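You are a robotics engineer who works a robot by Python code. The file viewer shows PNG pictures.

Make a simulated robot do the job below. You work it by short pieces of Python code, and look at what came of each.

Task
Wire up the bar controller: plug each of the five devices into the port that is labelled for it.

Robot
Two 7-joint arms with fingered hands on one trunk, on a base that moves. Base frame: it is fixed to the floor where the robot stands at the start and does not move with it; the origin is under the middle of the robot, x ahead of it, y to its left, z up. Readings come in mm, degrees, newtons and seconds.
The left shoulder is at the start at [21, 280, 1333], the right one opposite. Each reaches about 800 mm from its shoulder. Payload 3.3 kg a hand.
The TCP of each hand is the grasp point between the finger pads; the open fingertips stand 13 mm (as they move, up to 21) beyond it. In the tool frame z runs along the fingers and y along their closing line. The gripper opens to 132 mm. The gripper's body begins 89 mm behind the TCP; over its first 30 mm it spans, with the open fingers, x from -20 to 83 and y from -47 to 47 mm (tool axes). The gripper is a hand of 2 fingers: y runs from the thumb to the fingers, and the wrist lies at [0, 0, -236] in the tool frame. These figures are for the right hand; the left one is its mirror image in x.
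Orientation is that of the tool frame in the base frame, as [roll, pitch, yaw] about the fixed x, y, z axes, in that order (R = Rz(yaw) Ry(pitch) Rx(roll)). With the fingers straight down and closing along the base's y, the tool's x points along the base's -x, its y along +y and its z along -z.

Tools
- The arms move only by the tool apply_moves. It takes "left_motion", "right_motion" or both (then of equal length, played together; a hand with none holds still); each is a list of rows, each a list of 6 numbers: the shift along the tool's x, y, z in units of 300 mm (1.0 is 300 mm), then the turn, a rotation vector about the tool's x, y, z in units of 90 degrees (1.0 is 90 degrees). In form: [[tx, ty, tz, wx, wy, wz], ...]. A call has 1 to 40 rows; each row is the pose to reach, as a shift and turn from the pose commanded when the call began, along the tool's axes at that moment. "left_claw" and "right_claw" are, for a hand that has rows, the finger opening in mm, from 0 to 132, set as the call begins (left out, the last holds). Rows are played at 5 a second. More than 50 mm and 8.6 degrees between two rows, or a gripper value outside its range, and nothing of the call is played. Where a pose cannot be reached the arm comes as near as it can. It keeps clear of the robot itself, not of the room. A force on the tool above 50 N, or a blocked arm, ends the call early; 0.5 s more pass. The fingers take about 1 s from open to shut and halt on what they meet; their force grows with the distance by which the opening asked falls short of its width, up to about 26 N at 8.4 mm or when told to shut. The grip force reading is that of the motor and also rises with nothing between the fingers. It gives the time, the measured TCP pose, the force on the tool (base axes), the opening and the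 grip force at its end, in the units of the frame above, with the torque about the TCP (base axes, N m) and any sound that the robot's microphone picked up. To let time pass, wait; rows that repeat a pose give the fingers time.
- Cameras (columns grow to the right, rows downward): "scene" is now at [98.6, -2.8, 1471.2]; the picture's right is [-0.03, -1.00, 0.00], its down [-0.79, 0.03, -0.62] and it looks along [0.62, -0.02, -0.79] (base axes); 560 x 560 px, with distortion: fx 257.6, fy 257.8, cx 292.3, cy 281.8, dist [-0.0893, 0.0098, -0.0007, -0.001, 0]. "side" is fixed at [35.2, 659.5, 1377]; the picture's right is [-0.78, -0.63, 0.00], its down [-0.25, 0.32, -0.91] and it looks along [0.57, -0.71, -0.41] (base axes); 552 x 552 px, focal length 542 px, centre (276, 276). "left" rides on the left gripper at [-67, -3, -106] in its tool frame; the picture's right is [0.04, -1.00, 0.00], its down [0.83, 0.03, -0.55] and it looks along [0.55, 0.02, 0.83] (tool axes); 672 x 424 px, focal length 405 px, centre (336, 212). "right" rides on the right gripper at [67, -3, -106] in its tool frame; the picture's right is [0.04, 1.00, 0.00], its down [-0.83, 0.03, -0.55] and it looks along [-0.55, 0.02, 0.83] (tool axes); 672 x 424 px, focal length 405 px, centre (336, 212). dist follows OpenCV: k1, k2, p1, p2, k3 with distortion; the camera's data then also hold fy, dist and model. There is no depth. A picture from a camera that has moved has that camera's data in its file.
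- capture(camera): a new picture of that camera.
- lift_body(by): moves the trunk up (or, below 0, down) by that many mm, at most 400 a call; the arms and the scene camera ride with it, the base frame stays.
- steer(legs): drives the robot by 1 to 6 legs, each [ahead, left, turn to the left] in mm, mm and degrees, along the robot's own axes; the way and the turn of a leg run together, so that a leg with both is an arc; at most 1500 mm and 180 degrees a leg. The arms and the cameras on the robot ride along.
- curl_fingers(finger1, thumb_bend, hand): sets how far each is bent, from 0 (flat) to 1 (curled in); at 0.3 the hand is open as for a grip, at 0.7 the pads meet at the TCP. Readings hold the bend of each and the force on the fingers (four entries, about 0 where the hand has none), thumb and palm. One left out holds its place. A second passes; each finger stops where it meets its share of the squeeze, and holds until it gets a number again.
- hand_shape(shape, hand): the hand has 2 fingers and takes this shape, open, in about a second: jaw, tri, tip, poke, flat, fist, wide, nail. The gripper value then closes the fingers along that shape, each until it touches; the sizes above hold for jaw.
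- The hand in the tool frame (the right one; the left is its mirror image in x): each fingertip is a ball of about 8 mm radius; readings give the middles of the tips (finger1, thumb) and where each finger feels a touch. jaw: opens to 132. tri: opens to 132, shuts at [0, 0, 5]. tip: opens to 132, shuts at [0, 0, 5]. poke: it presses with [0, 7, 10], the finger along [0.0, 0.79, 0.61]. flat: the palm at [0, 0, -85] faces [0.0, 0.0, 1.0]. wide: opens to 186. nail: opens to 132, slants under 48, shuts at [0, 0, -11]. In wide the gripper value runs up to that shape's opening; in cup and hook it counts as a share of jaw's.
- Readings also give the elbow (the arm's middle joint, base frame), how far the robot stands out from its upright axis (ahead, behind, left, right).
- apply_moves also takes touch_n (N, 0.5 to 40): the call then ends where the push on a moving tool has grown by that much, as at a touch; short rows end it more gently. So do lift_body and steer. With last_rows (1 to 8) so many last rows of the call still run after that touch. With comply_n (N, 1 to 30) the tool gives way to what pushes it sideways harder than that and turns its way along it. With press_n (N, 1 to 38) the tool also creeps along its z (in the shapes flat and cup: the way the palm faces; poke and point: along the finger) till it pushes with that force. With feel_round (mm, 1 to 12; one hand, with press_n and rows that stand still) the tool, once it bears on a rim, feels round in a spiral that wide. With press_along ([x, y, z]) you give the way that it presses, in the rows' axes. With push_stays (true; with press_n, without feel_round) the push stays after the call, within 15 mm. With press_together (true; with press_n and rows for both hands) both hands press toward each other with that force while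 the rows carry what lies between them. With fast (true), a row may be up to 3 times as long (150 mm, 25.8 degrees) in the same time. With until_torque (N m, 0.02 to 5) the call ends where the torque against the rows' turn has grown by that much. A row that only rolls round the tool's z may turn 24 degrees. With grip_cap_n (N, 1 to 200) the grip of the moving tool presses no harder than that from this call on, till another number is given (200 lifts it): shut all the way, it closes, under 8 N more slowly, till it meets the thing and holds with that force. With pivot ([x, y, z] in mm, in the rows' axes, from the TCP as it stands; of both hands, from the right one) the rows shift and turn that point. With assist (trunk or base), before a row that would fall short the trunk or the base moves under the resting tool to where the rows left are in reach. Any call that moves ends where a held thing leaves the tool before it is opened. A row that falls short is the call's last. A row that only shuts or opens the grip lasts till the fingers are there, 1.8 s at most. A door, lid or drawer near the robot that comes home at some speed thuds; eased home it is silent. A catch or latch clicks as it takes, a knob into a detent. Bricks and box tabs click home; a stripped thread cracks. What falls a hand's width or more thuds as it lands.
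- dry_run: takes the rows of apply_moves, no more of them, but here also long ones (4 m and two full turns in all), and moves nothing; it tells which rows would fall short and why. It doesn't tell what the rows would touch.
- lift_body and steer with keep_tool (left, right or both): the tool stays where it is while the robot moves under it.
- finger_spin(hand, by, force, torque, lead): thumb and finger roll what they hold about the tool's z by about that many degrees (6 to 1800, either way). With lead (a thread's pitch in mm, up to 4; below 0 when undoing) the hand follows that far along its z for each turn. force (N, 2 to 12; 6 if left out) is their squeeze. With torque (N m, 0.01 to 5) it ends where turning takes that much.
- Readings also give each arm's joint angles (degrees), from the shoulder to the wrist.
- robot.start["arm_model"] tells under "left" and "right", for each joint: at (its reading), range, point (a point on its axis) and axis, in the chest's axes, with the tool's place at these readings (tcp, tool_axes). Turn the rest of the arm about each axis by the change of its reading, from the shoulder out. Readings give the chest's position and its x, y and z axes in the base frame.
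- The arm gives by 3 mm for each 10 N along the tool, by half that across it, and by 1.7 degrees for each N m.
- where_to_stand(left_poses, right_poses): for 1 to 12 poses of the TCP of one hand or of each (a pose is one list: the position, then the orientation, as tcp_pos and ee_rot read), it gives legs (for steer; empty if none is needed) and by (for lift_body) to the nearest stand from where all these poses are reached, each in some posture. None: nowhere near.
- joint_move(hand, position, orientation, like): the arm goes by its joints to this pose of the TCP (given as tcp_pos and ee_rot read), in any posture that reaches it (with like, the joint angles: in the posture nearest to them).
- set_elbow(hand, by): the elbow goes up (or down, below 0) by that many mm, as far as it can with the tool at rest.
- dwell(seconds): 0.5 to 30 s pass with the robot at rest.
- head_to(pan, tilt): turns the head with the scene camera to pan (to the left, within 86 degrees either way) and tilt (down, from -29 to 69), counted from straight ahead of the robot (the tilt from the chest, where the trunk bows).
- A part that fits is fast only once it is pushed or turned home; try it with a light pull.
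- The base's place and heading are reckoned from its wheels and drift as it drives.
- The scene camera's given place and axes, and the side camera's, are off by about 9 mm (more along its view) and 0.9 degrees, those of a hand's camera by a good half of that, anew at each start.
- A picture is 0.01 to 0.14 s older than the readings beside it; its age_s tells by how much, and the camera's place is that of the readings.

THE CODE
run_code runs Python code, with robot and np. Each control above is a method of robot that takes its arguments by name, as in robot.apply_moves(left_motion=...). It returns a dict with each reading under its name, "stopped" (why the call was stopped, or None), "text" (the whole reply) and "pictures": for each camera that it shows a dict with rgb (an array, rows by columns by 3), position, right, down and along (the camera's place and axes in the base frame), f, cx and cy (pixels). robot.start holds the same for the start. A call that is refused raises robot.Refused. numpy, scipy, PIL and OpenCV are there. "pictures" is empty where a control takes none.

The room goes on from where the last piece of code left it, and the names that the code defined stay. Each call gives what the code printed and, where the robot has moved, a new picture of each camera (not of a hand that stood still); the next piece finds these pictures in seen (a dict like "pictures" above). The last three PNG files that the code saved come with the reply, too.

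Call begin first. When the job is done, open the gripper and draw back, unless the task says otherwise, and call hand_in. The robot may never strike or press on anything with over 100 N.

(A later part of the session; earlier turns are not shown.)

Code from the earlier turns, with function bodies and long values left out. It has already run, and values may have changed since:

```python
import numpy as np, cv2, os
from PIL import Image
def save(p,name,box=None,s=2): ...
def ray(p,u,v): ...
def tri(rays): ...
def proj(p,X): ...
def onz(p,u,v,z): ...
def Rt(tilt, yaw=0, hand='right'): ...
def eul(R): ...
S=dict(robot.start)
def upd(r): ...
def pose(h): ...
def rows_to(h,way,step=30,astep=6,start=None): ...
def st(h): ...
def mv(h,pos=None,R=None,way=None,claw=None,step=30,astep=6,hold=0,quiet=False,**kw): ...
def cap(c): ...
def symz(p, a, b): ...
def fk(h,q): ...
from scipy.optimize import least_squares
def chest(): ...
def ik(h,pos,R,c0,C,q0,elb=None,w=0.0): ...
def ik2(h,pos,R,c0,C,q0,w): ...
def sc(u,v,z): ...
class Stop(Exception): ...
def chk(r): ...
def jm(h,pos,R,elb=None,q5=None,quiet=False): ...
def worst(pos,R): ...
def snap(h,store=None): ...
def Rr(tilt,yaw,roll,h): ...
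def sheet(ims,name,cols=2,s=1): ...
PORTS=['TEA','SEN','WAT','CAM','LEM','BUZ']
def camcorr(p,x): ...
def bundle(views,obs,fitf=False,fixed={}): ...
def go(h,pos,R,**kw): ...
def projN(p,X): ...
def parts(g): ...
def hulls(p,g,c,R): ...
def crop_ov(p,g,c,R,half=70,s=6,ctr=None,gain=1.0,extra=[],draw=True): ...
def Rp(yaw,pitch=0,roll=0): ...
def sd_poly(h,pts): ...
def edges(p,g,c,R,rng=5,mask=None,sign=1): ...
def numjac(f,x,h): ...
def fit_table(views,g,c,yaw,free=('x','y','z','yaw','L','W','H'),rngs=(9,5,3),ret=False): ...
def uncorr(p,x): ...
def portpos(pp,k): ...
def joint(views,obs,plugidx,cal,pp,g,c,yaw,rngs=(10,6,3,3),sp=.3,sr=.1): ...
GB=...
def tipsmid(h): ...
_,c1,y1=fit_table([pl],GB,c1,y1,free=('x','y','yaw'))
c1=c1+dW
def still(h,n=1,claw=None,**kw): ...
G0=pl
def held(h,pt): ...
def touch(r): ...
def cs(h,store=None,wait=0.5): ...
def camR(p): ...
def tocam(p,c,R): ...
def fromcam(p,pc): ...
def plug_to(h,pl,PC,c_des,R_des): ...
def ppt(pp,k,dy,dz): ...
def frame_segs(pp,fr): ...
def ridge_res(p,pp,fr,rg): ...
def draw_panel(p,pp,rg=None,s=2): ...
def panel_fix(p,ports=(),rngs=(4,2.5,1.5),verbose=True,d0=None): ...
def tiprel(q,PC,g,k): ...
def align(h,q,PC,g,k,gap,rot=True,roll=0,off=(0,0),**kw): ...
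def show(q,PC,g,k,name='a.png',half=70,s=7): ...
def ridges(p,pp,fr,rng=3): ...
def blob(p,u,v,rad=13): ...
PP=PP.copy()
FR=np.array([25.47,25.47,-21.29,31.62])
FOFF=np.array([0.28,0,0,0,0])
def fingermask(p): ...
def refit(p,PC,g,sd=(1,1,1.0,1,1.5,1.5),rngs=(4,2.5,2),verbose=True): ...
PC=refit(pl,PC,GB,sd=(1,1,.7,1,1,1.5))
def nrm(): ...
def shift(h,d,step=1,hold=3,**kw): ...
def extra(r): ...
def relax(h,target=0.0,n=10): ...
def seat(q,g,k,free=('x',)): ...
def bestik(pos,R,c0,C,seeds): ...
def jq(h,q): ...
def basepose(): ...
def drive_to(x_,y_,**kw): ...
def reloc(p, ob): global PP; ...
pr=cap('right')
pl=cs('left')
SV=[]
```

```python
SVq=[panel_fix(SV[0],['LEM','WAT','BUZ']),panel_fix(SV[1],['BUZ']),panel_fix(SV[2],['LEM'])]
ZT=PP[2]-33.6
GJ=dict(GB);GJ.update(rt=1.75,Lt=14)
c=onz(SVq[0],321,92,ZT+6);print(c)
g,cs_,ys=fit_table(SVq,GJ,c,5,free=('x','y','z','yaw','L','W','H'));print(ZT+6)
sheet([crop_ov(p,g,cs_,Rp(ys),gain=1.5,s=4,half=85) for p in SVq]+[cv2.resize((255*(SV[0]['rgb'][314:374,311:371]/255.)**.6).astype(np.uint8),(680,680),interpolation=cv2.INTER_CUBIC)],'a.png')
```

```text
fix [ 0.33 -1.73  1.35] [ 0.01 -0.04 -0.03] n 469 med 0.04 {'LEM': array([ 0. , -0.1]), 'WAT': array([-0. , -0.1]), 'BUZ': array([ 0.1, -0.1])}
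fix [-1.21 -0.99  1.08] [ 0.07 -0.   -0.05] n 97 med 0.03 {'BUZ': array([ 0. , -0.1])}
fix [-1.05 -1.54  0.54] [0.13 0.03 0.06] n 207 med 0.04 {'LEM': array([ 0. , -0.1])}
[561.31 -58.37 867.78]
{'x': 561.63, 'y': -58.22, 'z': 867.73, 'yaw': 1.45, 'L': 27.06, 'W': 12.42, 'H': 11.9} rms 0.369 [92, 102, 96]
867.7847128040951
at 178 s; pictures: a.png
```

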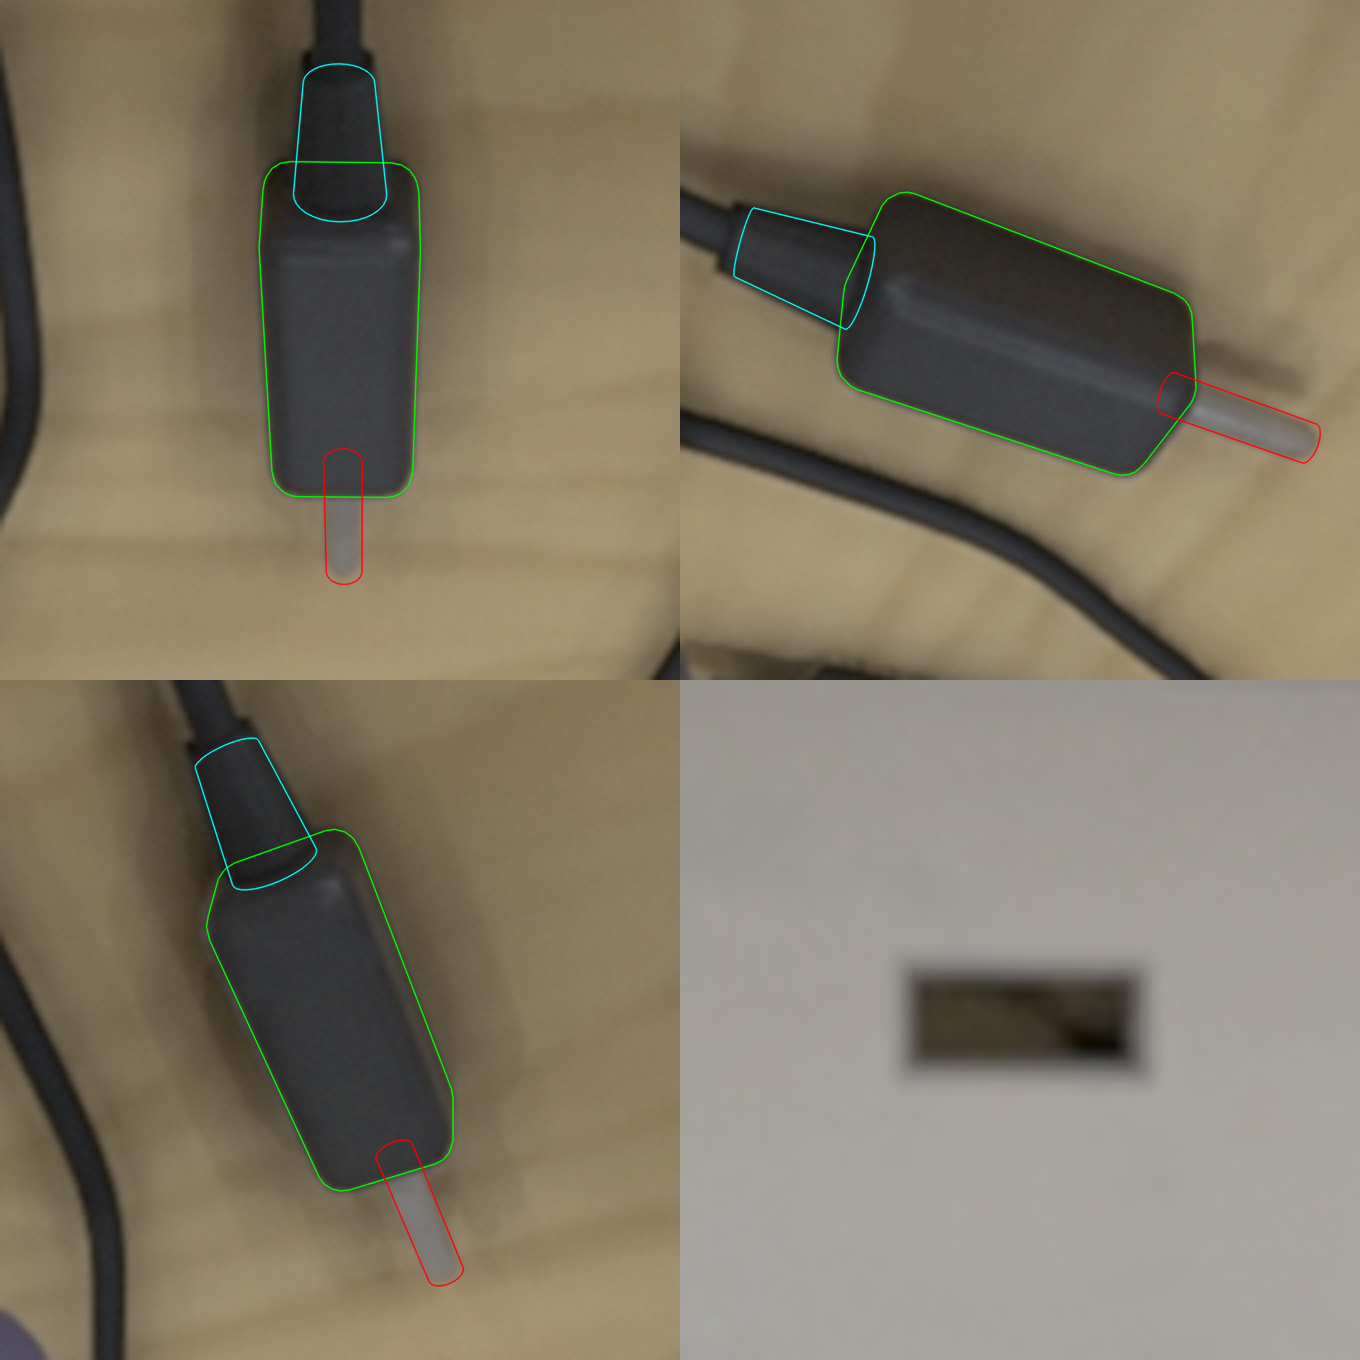

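```python
dd=np.mean([q.__getitem__('position')-p['position'] for q,p in zip(SVq,SV)],0);print(dd)
PP[:3]-=dd*.7;cs_=cs_-dd*.7;ZT=PP[2]-33.6;print(PP,ZT)
PCref=tocam(G0,c1,Rp(y1));print(PCref[0],PC[0])
def hover(c,yaw,g,claw=22,tilt=20,lift=8):
    Rg=Rt(tilt,yaw,'left')
    go('left',np.array([c[0],c[1],ZT+38])-Rg@[0,0,4.7],Rg,claw=claw,hold=3)
    go('left',np.array([c[0]-.5,c[1],ZT+8+lift])-Rg@[0,0,4.7],Rg,step=8,hold=1)
    for it in range(2):
        pl=cs('left');_,c,yaw=fit_table([pl],g,np.array([c[0],c[1],ZT+g['H']/2]),yaw,free=('x','y','yaw'))
        tgt=fromcam(pl,PCref)[0];d=c-tgt;d[2]=0;print('offset',d)
        p,R=pose('left')
        if np.linalg.norm(d)<.9: break
        chk(mv('left',p+d,Rt(tilt,yaw,'left'),hold=1,quiet=True))
    return c,yaw,pl
def down_close(c,yaw,g):
    p,R=pose('left')
    r=mv('left',p+[0,0,-12],R,step=.8,touch_n=2.0)
    print(tipsmid('left')[0],S['left_finger forces'])
    assert r['stopped'] and 'changed by as much' in r['stopped']
    pl=cs('left');_,c,yaw=fit_table([pl],g,c,yaw,free=('x','y','yaw'),rngs=(6,4,2))
    print('plug in cam',tocam(pl,c,Rp(yaw))[0],'ref',PCref[0])
    return c,yaw,pl
cs_,ys,pl=hover(cs_,ys,GJ)
cs_,ys,pl=down_close(cs_,ys,GJ)
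Image.fromarray(crop_ov(pl,GJ,cs_,Rp(ys),half=110,s=4,gain=1.5,extra=[tipsmid('left')[0]])).save('a.png')
```

```text
[-0.62 -0.45 -1.68]
[737.55 -14.59 896.56  -0.01  54.42] 862.9598411137799
[ -2.24  -8.64 128.32] [ -1.99  -8.39 128.45]
left pos [560.4 -58.2 905.2] rot [179.8 -20.1   1.8] F [-0.5  0.5 -1. ] grip 21.7 0.1 elbow [ 594.7   32.  1300.1] q [  86.9   15.3 -123.5  110.9  -74.7  -28.   142.9] out [383.0, 296.0, 398.0, 394.0] stop None t 179.8
left pos [559.5 -57.3 883.1] rot [-179.9  -20.1    1.2] F [-0.7 -0.3  1. ] grip 21.7 0.1 elbow [ 592.1   35.6 1286.3] q [  83.6   14.8 -124.7  107.2  -72.3  -30.4  139.7] out [382.0, 296.0, 396.0, 394.0] stop None t 180.7
{'x': 560.9, 'y': -57.51, 'yaw': 1.4} rms 0.264 [87]
offset [ 0.67 -0.74  0.  ]
{'x': 561.02, 'y': -57.43, 'yaw': 1.2} rms 0.337 [88]
offset [-1.67  0.35  0.  ]
left pos [558.4 -56.9 873.4] rot [-180.   -20.     1.3] F [-0.7  0.7  1.7] grip 21.9 0.0 elbow [ 588.5   37.9 1276.3] q [  82.4   14.6 -124.9  105.6  -71.3  -30.9  138.4] out [382.0, 296.0, 395.0, 394.0] stop stopped in row 13 (left hand): the force on the tool changed by as much as was asked; the commanded pose now lies on the row's line, as far along as the tool got t 185.9
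[560.12 -56.76 868.65] [0.9, 0.0, 0.0, 0.1, 0.1, 0.0]
{'x': 563.55, 'y': -57.8, 'yaw': 1.27} rms 0.629 [86]
plug in cam [ -2.24  -9.22 131.57] ref [ -2.24  -8.64 128.32]
at 186 s; pictures: scene, left, side, a.png
```

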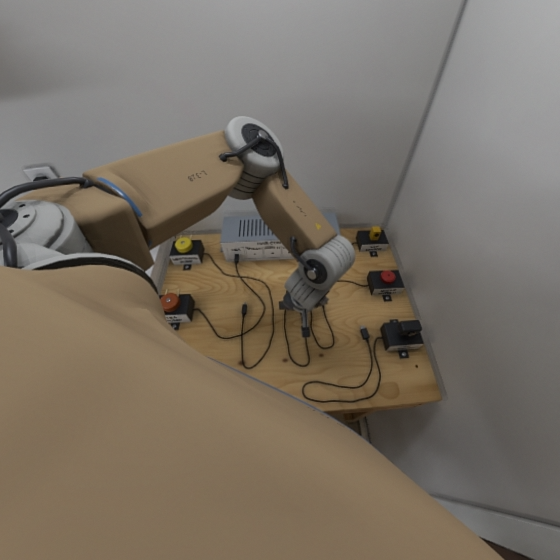

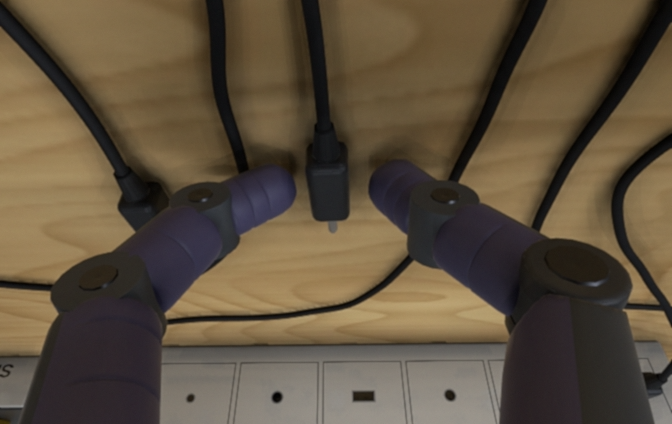

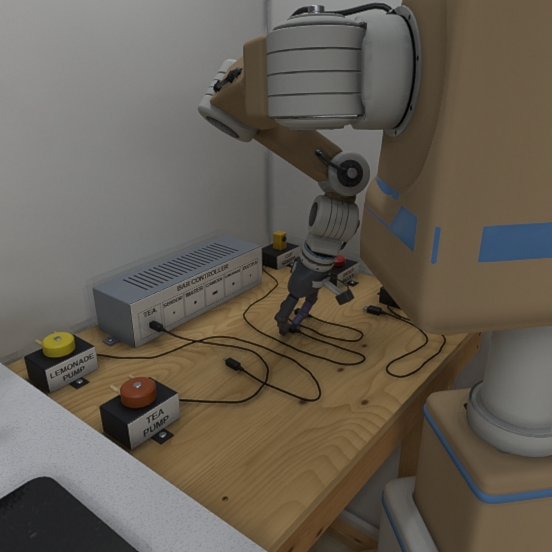

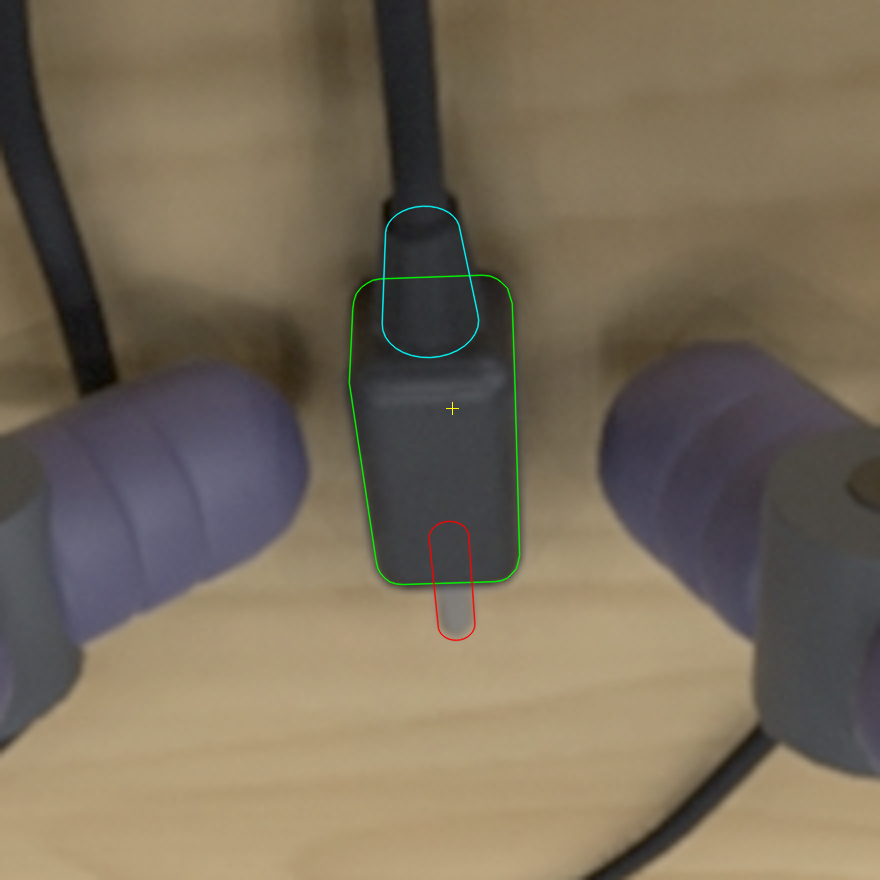

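```python
_,c_,y_=fit_table([pl],GJ,cs_,ys,free=('x','y','z','yaw'),rngs=(4,2))
PC=tocam(pl,c_,Rp(y_));print(PC[0])
r=chk(still('left',6,claw=0));print(touch(r),extra(r))
p,R=pose('left')
chk(mv('left',p+[0,0,35],R,step=6,hold=1))
pl=cs('left');PC=refit(pl,PC,GJ,sd=(1.5,1,.7,1,1,1.5),rngs=(6,3,2));print(PC[0])
port=portpos(PP,'SEN')
pos,R=plug_to('left',pl,PC,port+[-13.5-14-25,0,2],nrm())
p0,R0=pose('left')
go('left',None,None,way=[(p0+[35,10,8],R0),(pos+[-25,-20,10],R),(pos,R)],step=15,hold=1)
pl=cs('left');q=panel_fix(pl,['SEN']);PC=refit(pl,PC,GJ,sd=(1,1,.5,1,1,1.5));print(tiprel(q,PC,GJ,'SEN'))
show(q,PC,GJ,'SEN',s=5)
```

```text
{'x': 561.48, 'y': -57.73, 'z': 870.74, 'yaw': 1.25} rms 0.319 [88]
[ -2.2   -9.01 128.87]
left pos [558.6 -56.7 873.1] rot [-179.9  -20.     1.3] F [-0.2  0.3  0.2] grip 10.4 11.8 elbow [ 591.6   36.8 1275.7] q [  82.3   14.6 -125.   105.5  -71.3  -30.9  138.4] out [379.0, 296.0, 395.0, 394.0] stop None t 187.8
['left_touch: [[0.3, 6.9, 4.5], [-0.3, -6.3, 4.0]]'] []
left pos [558.3 -57.2 909.5] rot [-180.   -20.     1.3] F [-0.3 -0.1 -0.2] grip 10.5 11.8 elbow [ 594.2   32.4 1306.8] q [  87.5   15.1 -123.5  111.9  -75.1  -27.5  143.3] out [378.0, 296.0, 397.0, 394.0] stop None t 189.3
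refit [ 0.66  0.45  0.01  0.26 -0.02 -0.44] 9 med 0.14
[ -1.54  -8.56 128.88]
left pos [684.2  65.3 904. ] rot [-179.9  -19.8   -0.4] F [0.3 0.5 0. ] grip 10.5 11.5 elbow [ 639.2  223.4 1307.8] q [  87.3   53.9 -123.8  111.4  -58.9  -33.8   97.1] out [387.0, 296.0, 577.0, 393.0] stop None t 193.8
fix [0.15 0.14 0.66] [ 0.06 -0.02  0.02] n 323 med 0.06 {'SEN': array([ 0.1, -0. ])}
refit [ 0.11 -0.12 -0.36  0.24  0.02  0.72] 51 med 0.31
(array([-22.  ,  -1.38,   1.33]), array([0.66, 0.28, 0.75]))
at 194 s; pictures: scene, left, side, a.png
```

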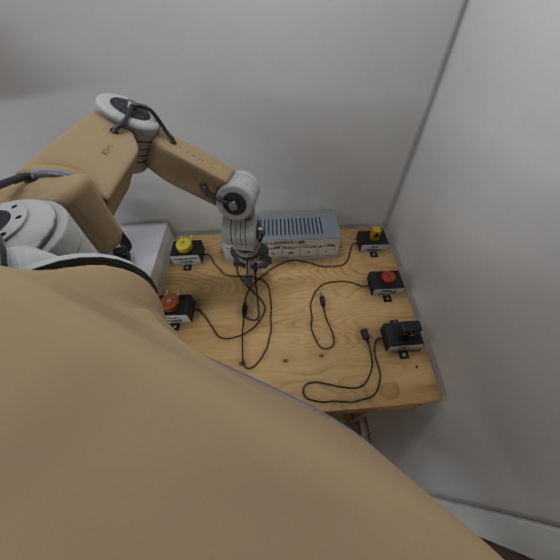

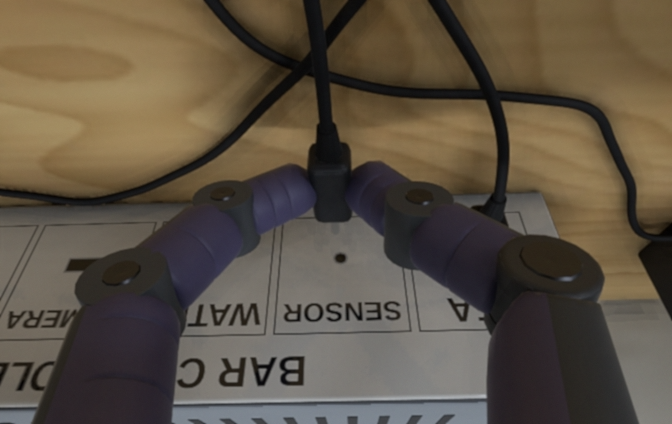

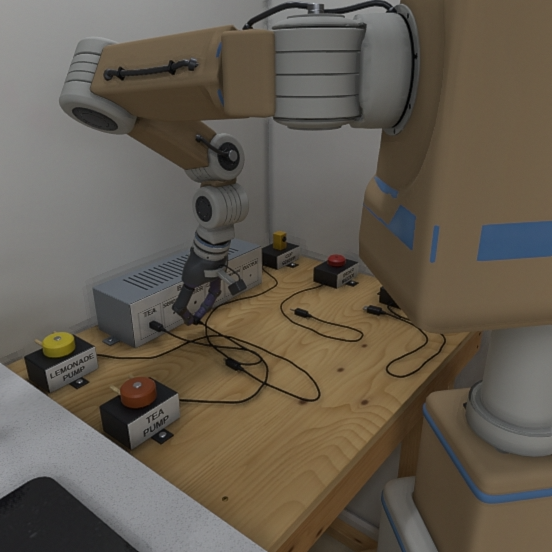

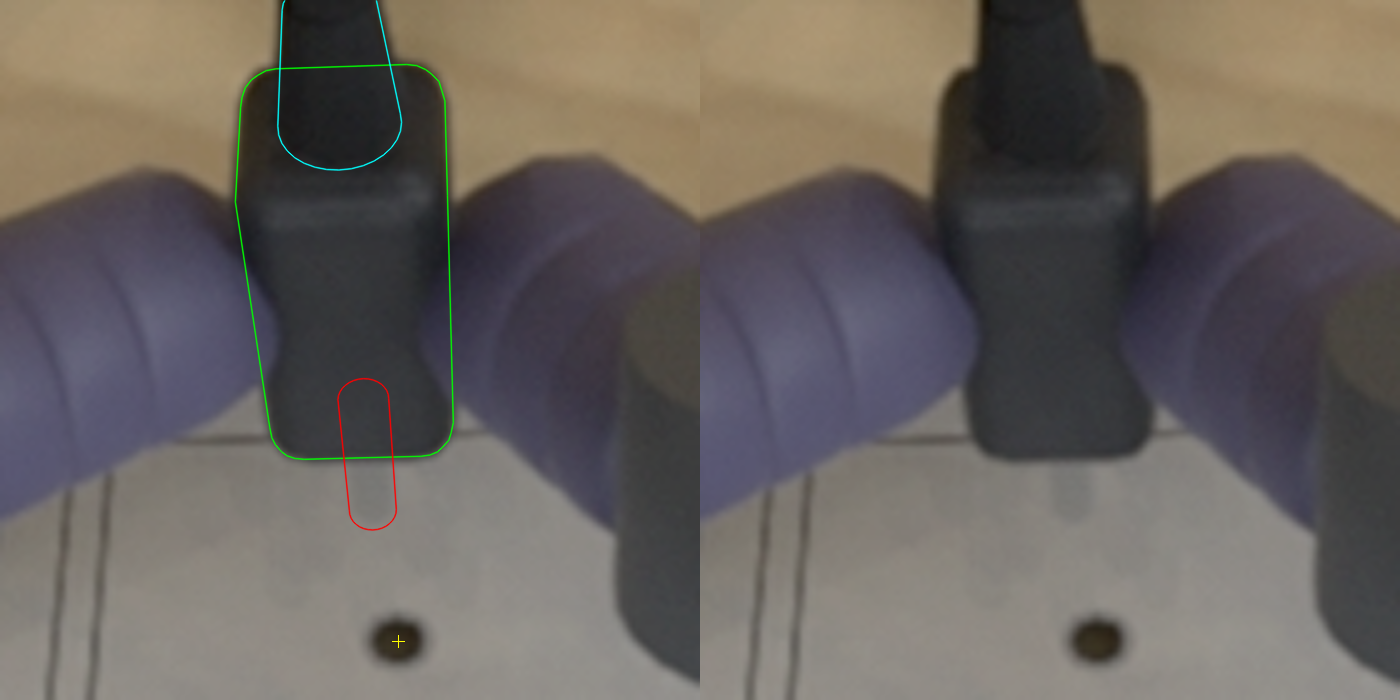

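```python
def look(g,k,ports=(),verbose=False):
    global pl,q
    pl=cs('left');q=panel_fix(pl,ports,verbose=verbose);t=tiprel(q,PC,g,k);print(k,'tip',*t,'F',nrm().T@np.array(S['left_wrist_force']));return t
def approach(g,k,gaps=(10,4,2.5),off=(0,0)):
    for gp in gaps:
        t=tiprel(q,PC,g,k)
        align('left',q,PC,g,k,gp,rot=bool(np.abs(t[1]).max()>1.0),off=off,step=6,hold=1,quiet=True)
        t=look(g,k,[k] if gp>=8 else [])
    for i in range(3):
        if np.hypot(t[0][1]-off[0],t[0][2]-off[1])<.45: break
        shift('left',[0,.8*(off[0]-t[0][1]),.8*(off[1]-t[0][2])],hold=1);t=look(g,k)
    return t
def feed(g,k,n,dx=1.3,fmax=4,until_snap=False):
    for i in range(n):
        Fv=nrm().T@np.array(S['left_wrist_force']);lat=np.where(abs(Fv[1:])>1.5,Fv[1:]*.12,0)
        r=shift('left',[dx,*lat]);ex=extra(r);t=look(g,k)
        if ex:print('   ',ex)
        if r['stopped'] or np.linalg.norm(S['left_wrist_force'])>fmax: break
        if until_snap and any('snap' in e or 'click' in e for e in ex): break
approach(GJ,'SEN')
show(q,PC,GJ,'SEN',name='b.png',s=5)
feed(GJ,'SEN',5)
show(q,PC,GJ,'SEN',s=5)
```

```text
SEN tip [-10.01   0.4    0.03] [0.67 0.23 0.75] F [-0.4  0.2 -0.4]
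SEN tip [-4.57  0.19  0.6 ] [0.65 0.29 0.77] F [-0.4 -0.   0.4]
SEN tip [-2.32  0.11 -0.08] [0.66 0.25 0.76] F [ 0.2  0.1 -0.6]
SEN tip [-1.1   0.08 -0.78] [0.66 0.27 0.76] F [-0.4 -0.   0.3]
SEN tip [ 0.16  0.06 -0.46] [0.66 0.26 0.76] F [-0.01  0.9   0.  ]
SEN tip [ 1.54 -0.38 -0.71] [0.66 0.26 0.78] F [-0.6  -0.01  1.1 ]
SEN tip [ 3.3  -0.44 -0.74] [0.67 0.27 0.79] F [-2.42  1.37 -0.3 ]
SEN tip [ 3.78 -0.41 -0.26] [0.68 0.31 0.78] F [-2.61  1.17  0.3 ]
at 207 s; pictures: scene, left, side, b.png, a.png
```

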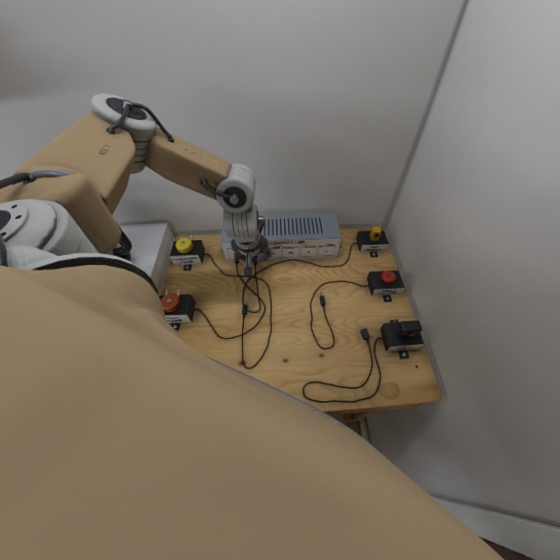

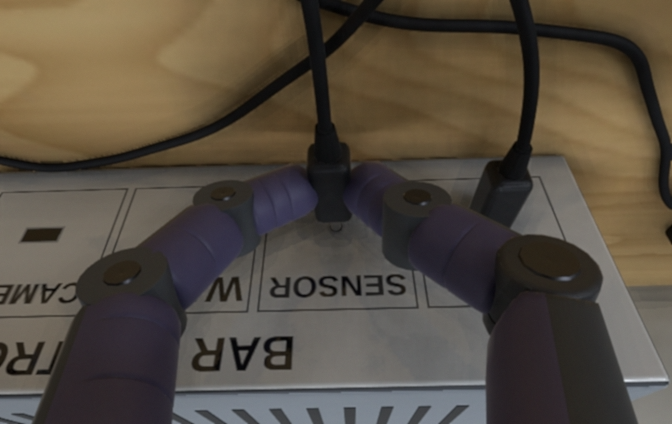

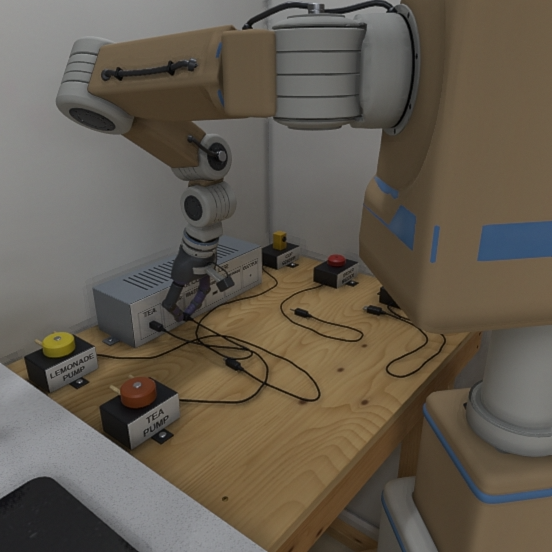

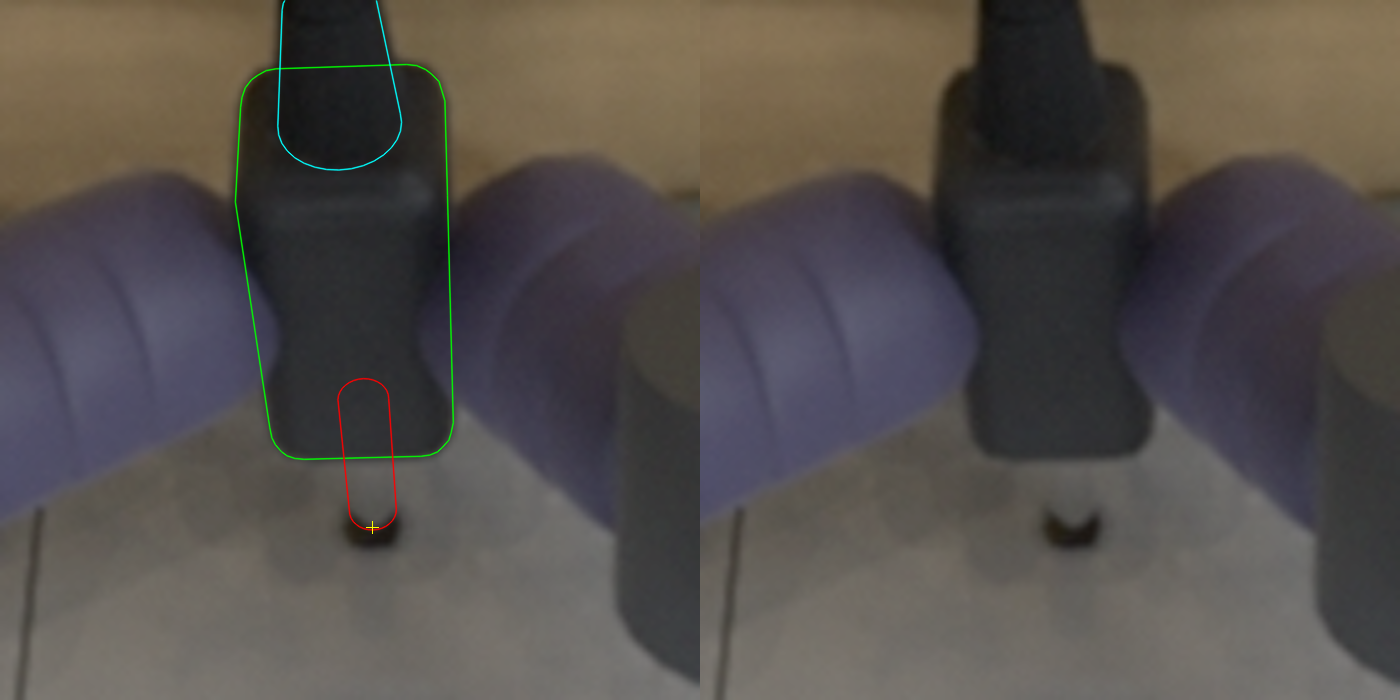

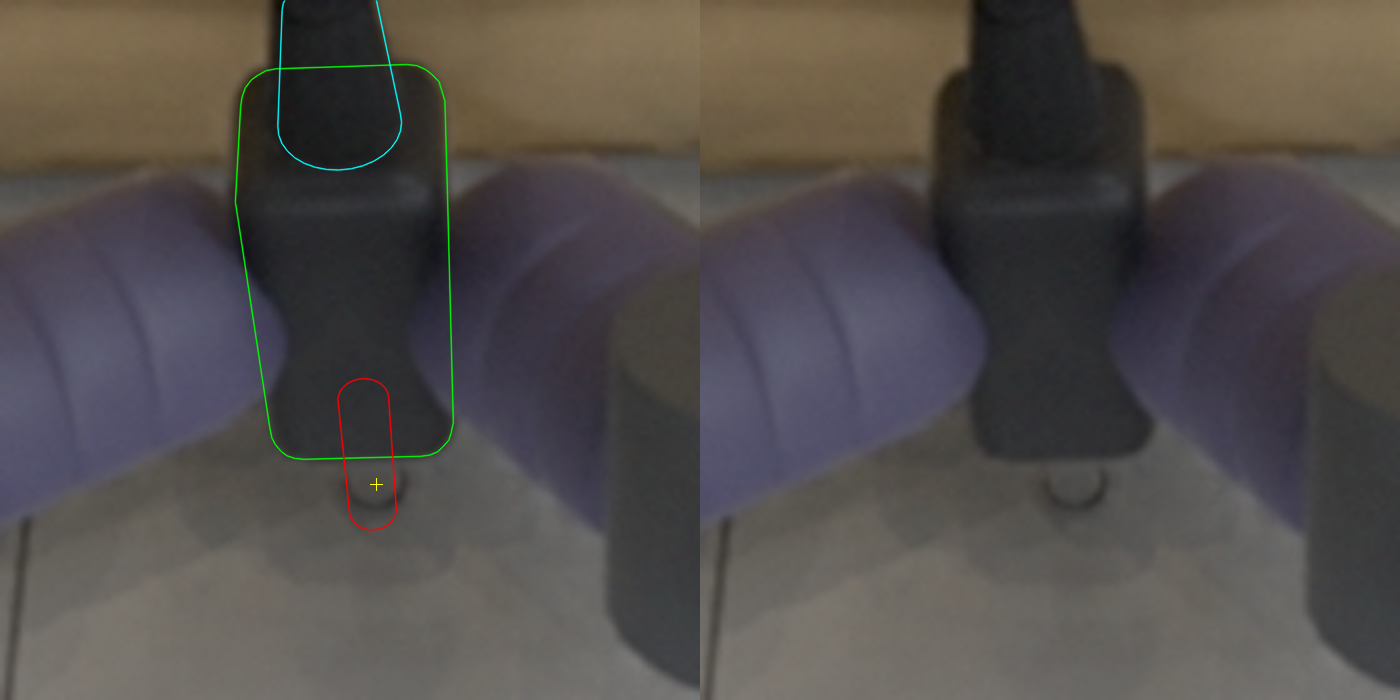

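```python
shift('left',[0,.5,.2],hold=1)
feed(GJ,'SEN',14,fmax=16,until_snap=True)
show(q,PC,GJ,'SEN',s=5)
```

```text
SEN tip [ 4.93 -0.05  0.34] [0.68 0.37 0.71] F [-2.8  -0.33  0.1 ]
SEN tip [ 6.27 -0.11 -0.12] [0.7  0.35 0.75] F [-3.01  0.56  0.6 ]
SEN tip [ 7.55  0.1  -0.11] [0.67 0.35 0.74] F [-3.3  -0.04  0.7 ]
SEN tip [ 8.2   0.3  -0.02] [0.65 0.42 0.7 ] F [-5.39 -0.56  0.7 ]
SEN tip [8.76 0.04 0.32] [0.7  0.48 0.7 ] F [-6.4  -0.08 -0.2 ]
SEN tip [ 8.96 -0.05  0.04] [0.71 0.47 0.7 ] F [-6.7  -0.18  0.2 ]
SEN tip [9.69 0.01 0.32] [0.75 0.55 0.64] F [-8.51  0.7  -0.4 ]
SEN tip [10.29 -0.01 -0.01] [0.75 0.57 0.61] F [-10.51   0.38   0.7 ]
SEN tip [10.6  -0.03  0.09] [0.76 0.61 0.6 ] F [-11.4    0.26   0.8 ]
SEN tip [11.25 -0.01  0.03] [0.76 0.68 0.59] F [-12.42   1.55   0.5 ]
SEN tip [12.39  0.04  0.14] [0.77 0.73 0.6 ] F [-12.61   0.35  -1.6 ]
SEN tip [14.86  0.29  0.04] [0.68 0.64 0.61] F [-10.89  -0.53  -2.2 ]
    ['heard: snap']
at 227 s; pictures: scene, left, side, a.png
```

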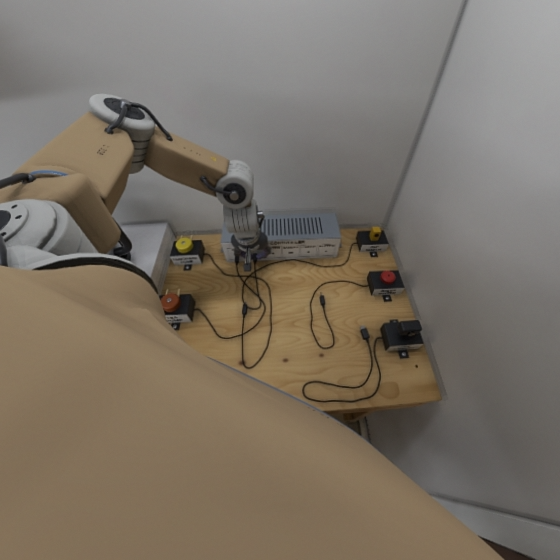

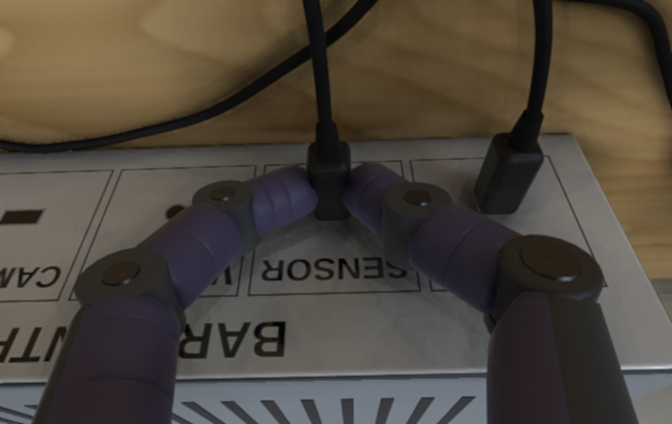

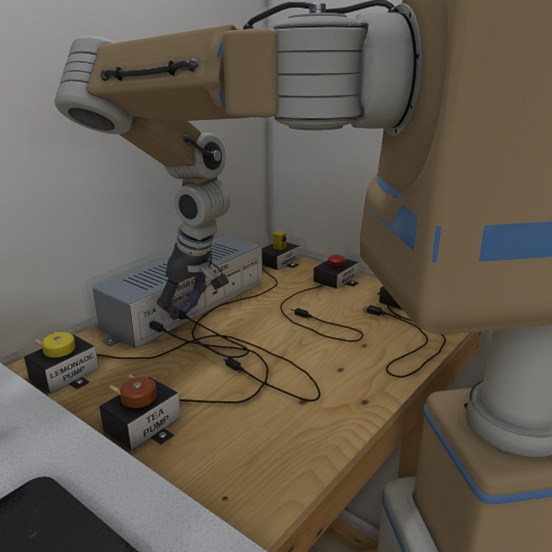

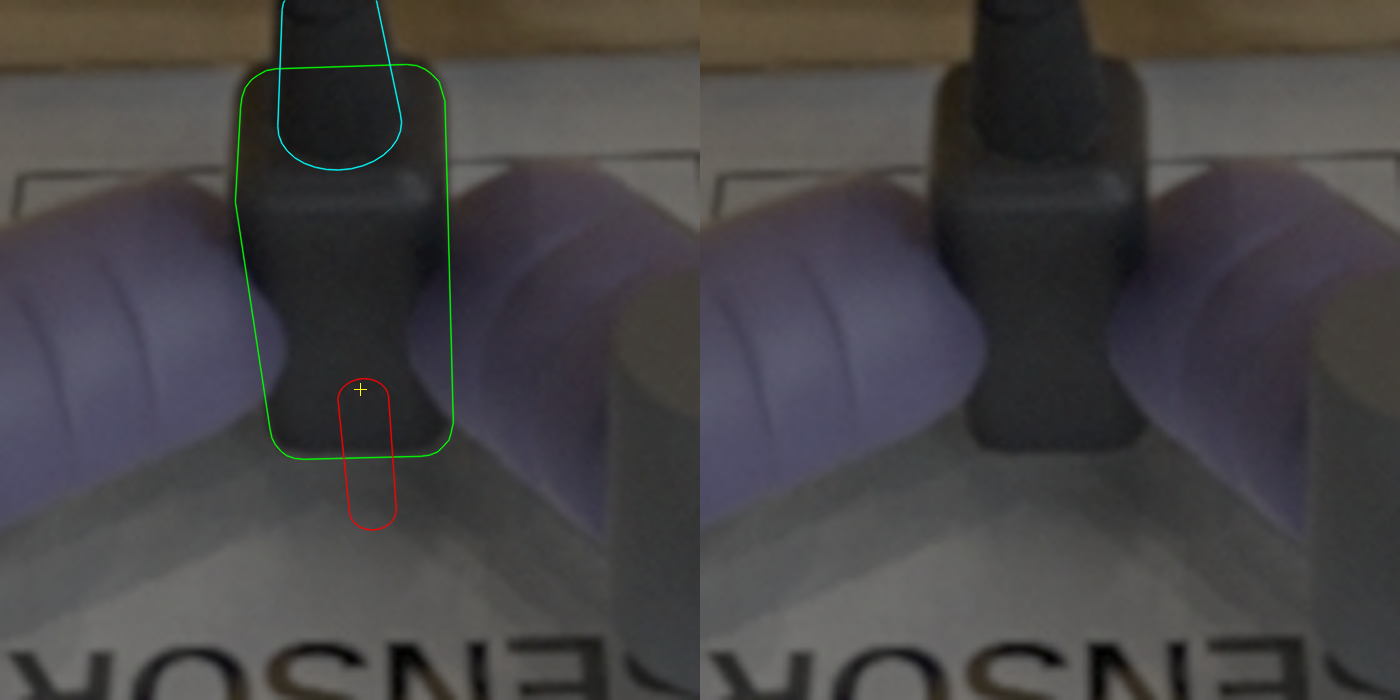

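```python
def finish(g,k,ports=(),claw=24):
    global pl,q
    feed(g,k,1,dx=.8,fmax=20)
    relax('left',1.5,n=12)
    Fv=nrm().T@np.array(S['left_wrist_force'])
    shift('left',[max(0,Fv[0])*.25,0,0],hold=1)
    r=chk(still('left',5,claw=claw));print(extra(r))
    p,R=pose('left')
    go('left',p+[-10,0,30],R,step=8,quiet=True)
    pl=cs('left');q=panel_fix(pl,ports);c2=seat(q,g,k,('x','y'))
    sheet([crop_ov(q,g,c2,nrm(),half=60,s=5,gain=1.4),crop_ov(q,g,c2,nrm(),half=60,s=5,gain=1.4,draw=False)],'a.png')
finish(GJ,'SEN')
_,cb,yb=fit_table([SVq[0],SVq[1]],GJ,onz(SVq[0],146,122,cs_[2]),0,free=('x','y','yaw'))
print(cb,yb)
```

```text
SEN tip [14.93  0.14 -0.28] [0.69 0.64 0.62] F [-12.2   -0.24   0.8 ]
  F [-11.71   0.86  -0.1 ][]  F [-9.11  0.99  0.9 ][]  F [-6.9   0.02 -0.4 ][]  F [-1.91  0.58  0.5 ][]  F [-0.48 -1.41 -0.7 ][]  F [ 1.11 -1.19 -0.1 ]
left pos [721.2  66.5 901.7] rot [-179.9  -19.6   -0.4] F [ 0.1 -0.3 -0.1] grip 26.0 0.2 elbow [ 637.9  231.8 1308.6] q [  87.1   55.5 -122.6  103.6  -55.3  -29.4   87.9] out [416.0, 296.0, 582.0, 393.0] stop None t 238.4
[]
fix [-0.64  0.76  0.65] [-0.06  0.05 -0.05] n 361 med 0.06 {}
{'x': 724.68, 'y': 67.34} rms 0.243 [76]
SEN gap of body to panel [ 0.32 -0.13  0.  ]
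{'x': 577.16, 'y': -119.93, 'yaw': 1.36} rms 0.882 [87, 63]
[ 577.16 -119.93  868.98] 1.364539411190228
at 240 s; pictures: scene, left, side, a.png
```

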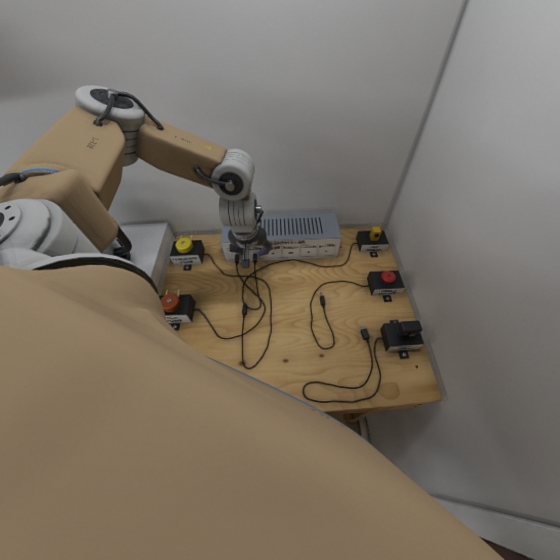

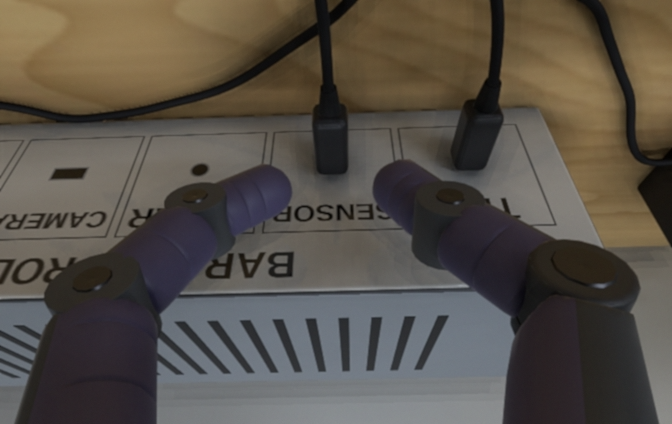

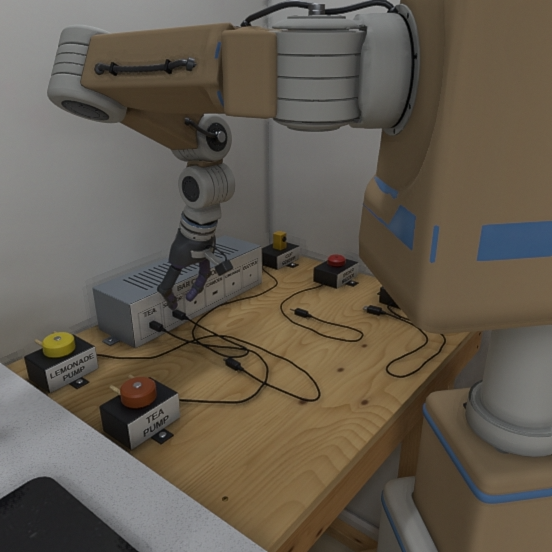

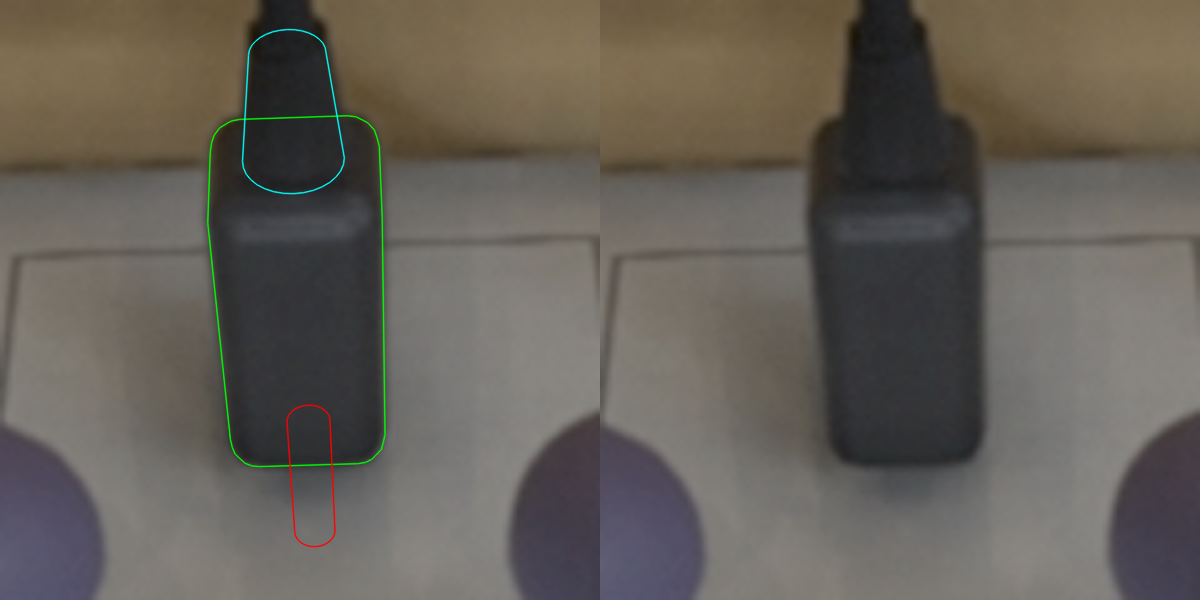

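```python
p,R=pose('left')
go('left',None,None,way=[(p+[-25,0,15],R),([590,-115,935],Rt(20,1,'left'))],quiet=True)
cb,yb,pl=hover(cb,yb,GJ)
cb,yb,pl=down_close(cb,yb,GJ)
_,c_,y_=fit_table([pl],GJ,cb,yb,free=('x','y','z','yaw'),rngs=(4,2))
PC=tocam(pl,c_,Rp(y_));print(PC[0])
Image.fromarray(crop_ov(pl,GJ,c_,Rp(y_),half=110,s=4,gain=1.5)).save('a.png')
```

```text
left pos [ 574.3 -120.2  905.7] rot [-180.   -20.2    1.3] F [-0.3 -0.3 -0.2] grip 21.7 0.0 elbow [ 574.2    3.  1307.7] q [  88.3    8.1 -123.    94.7  -70.6  -19.8  132.8] out [436.0, 296.0, 361.0, 394.0] stop None t 243.8
left pos [ 576.8 -120.6  883.3] rot [179.7 -19.6   1.5] F [ 0.1  0.3 -0.2] grip 21.7 0.0 elbow [ 574.9    7.  1290.5] q [  85.2    8.1 -124.1   91.1  -67.4  -21.4  129.9] out [437.0, 296.0, 364.0, 394.0] stop None t 244.8
{'x': 578.63, 'y': -119.6, 'yaw': 1.56} rms 0.291 [87]
offset [1.2  0.83 0.  ]
{'x': 580.49, 'y': -118.58, 'yaw': 1.41} rms 0.528 [86]
offset [ 1.59 -0.49  0.  ]
left pos [ 578.7 -119.4  875. ] rot [-179.7  -20.1    1.8] F [-0.4  0.   2. ] grip 22.5 0.1 elbow [ 570.7    8.3 1283.4] q [  83.8    7.2 -124.6   88.5  -67.3  -21.4  129.1] out [439.0, 296.0, 360.0, 394.0] stop stopped in row 13 (left hand): the force on the tool changed by as much as was asked; the commanded pose now lies on the row's line, as far along as the tool got t 250.0
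[ 580.46 -119.47  870.21] [0.3, 0.0, 0.0, 0.0, 0.6, 0.0]
{'x': 578.99, 'y': -119.3, 'yaw': 1.49} rms 0.344 [89]
plug in cam [ -1.89 -10.05 128.06] ref [ -2.24  -8.64 128.32]
{'x': 578.23, 'y': -119.3, 'z': 869.67, 'yaw': 1.46} rms 0.302 [90]
[ -1.88  -9.93 127.04]
at 251 s; pictures: scene, left, side, a.png
```

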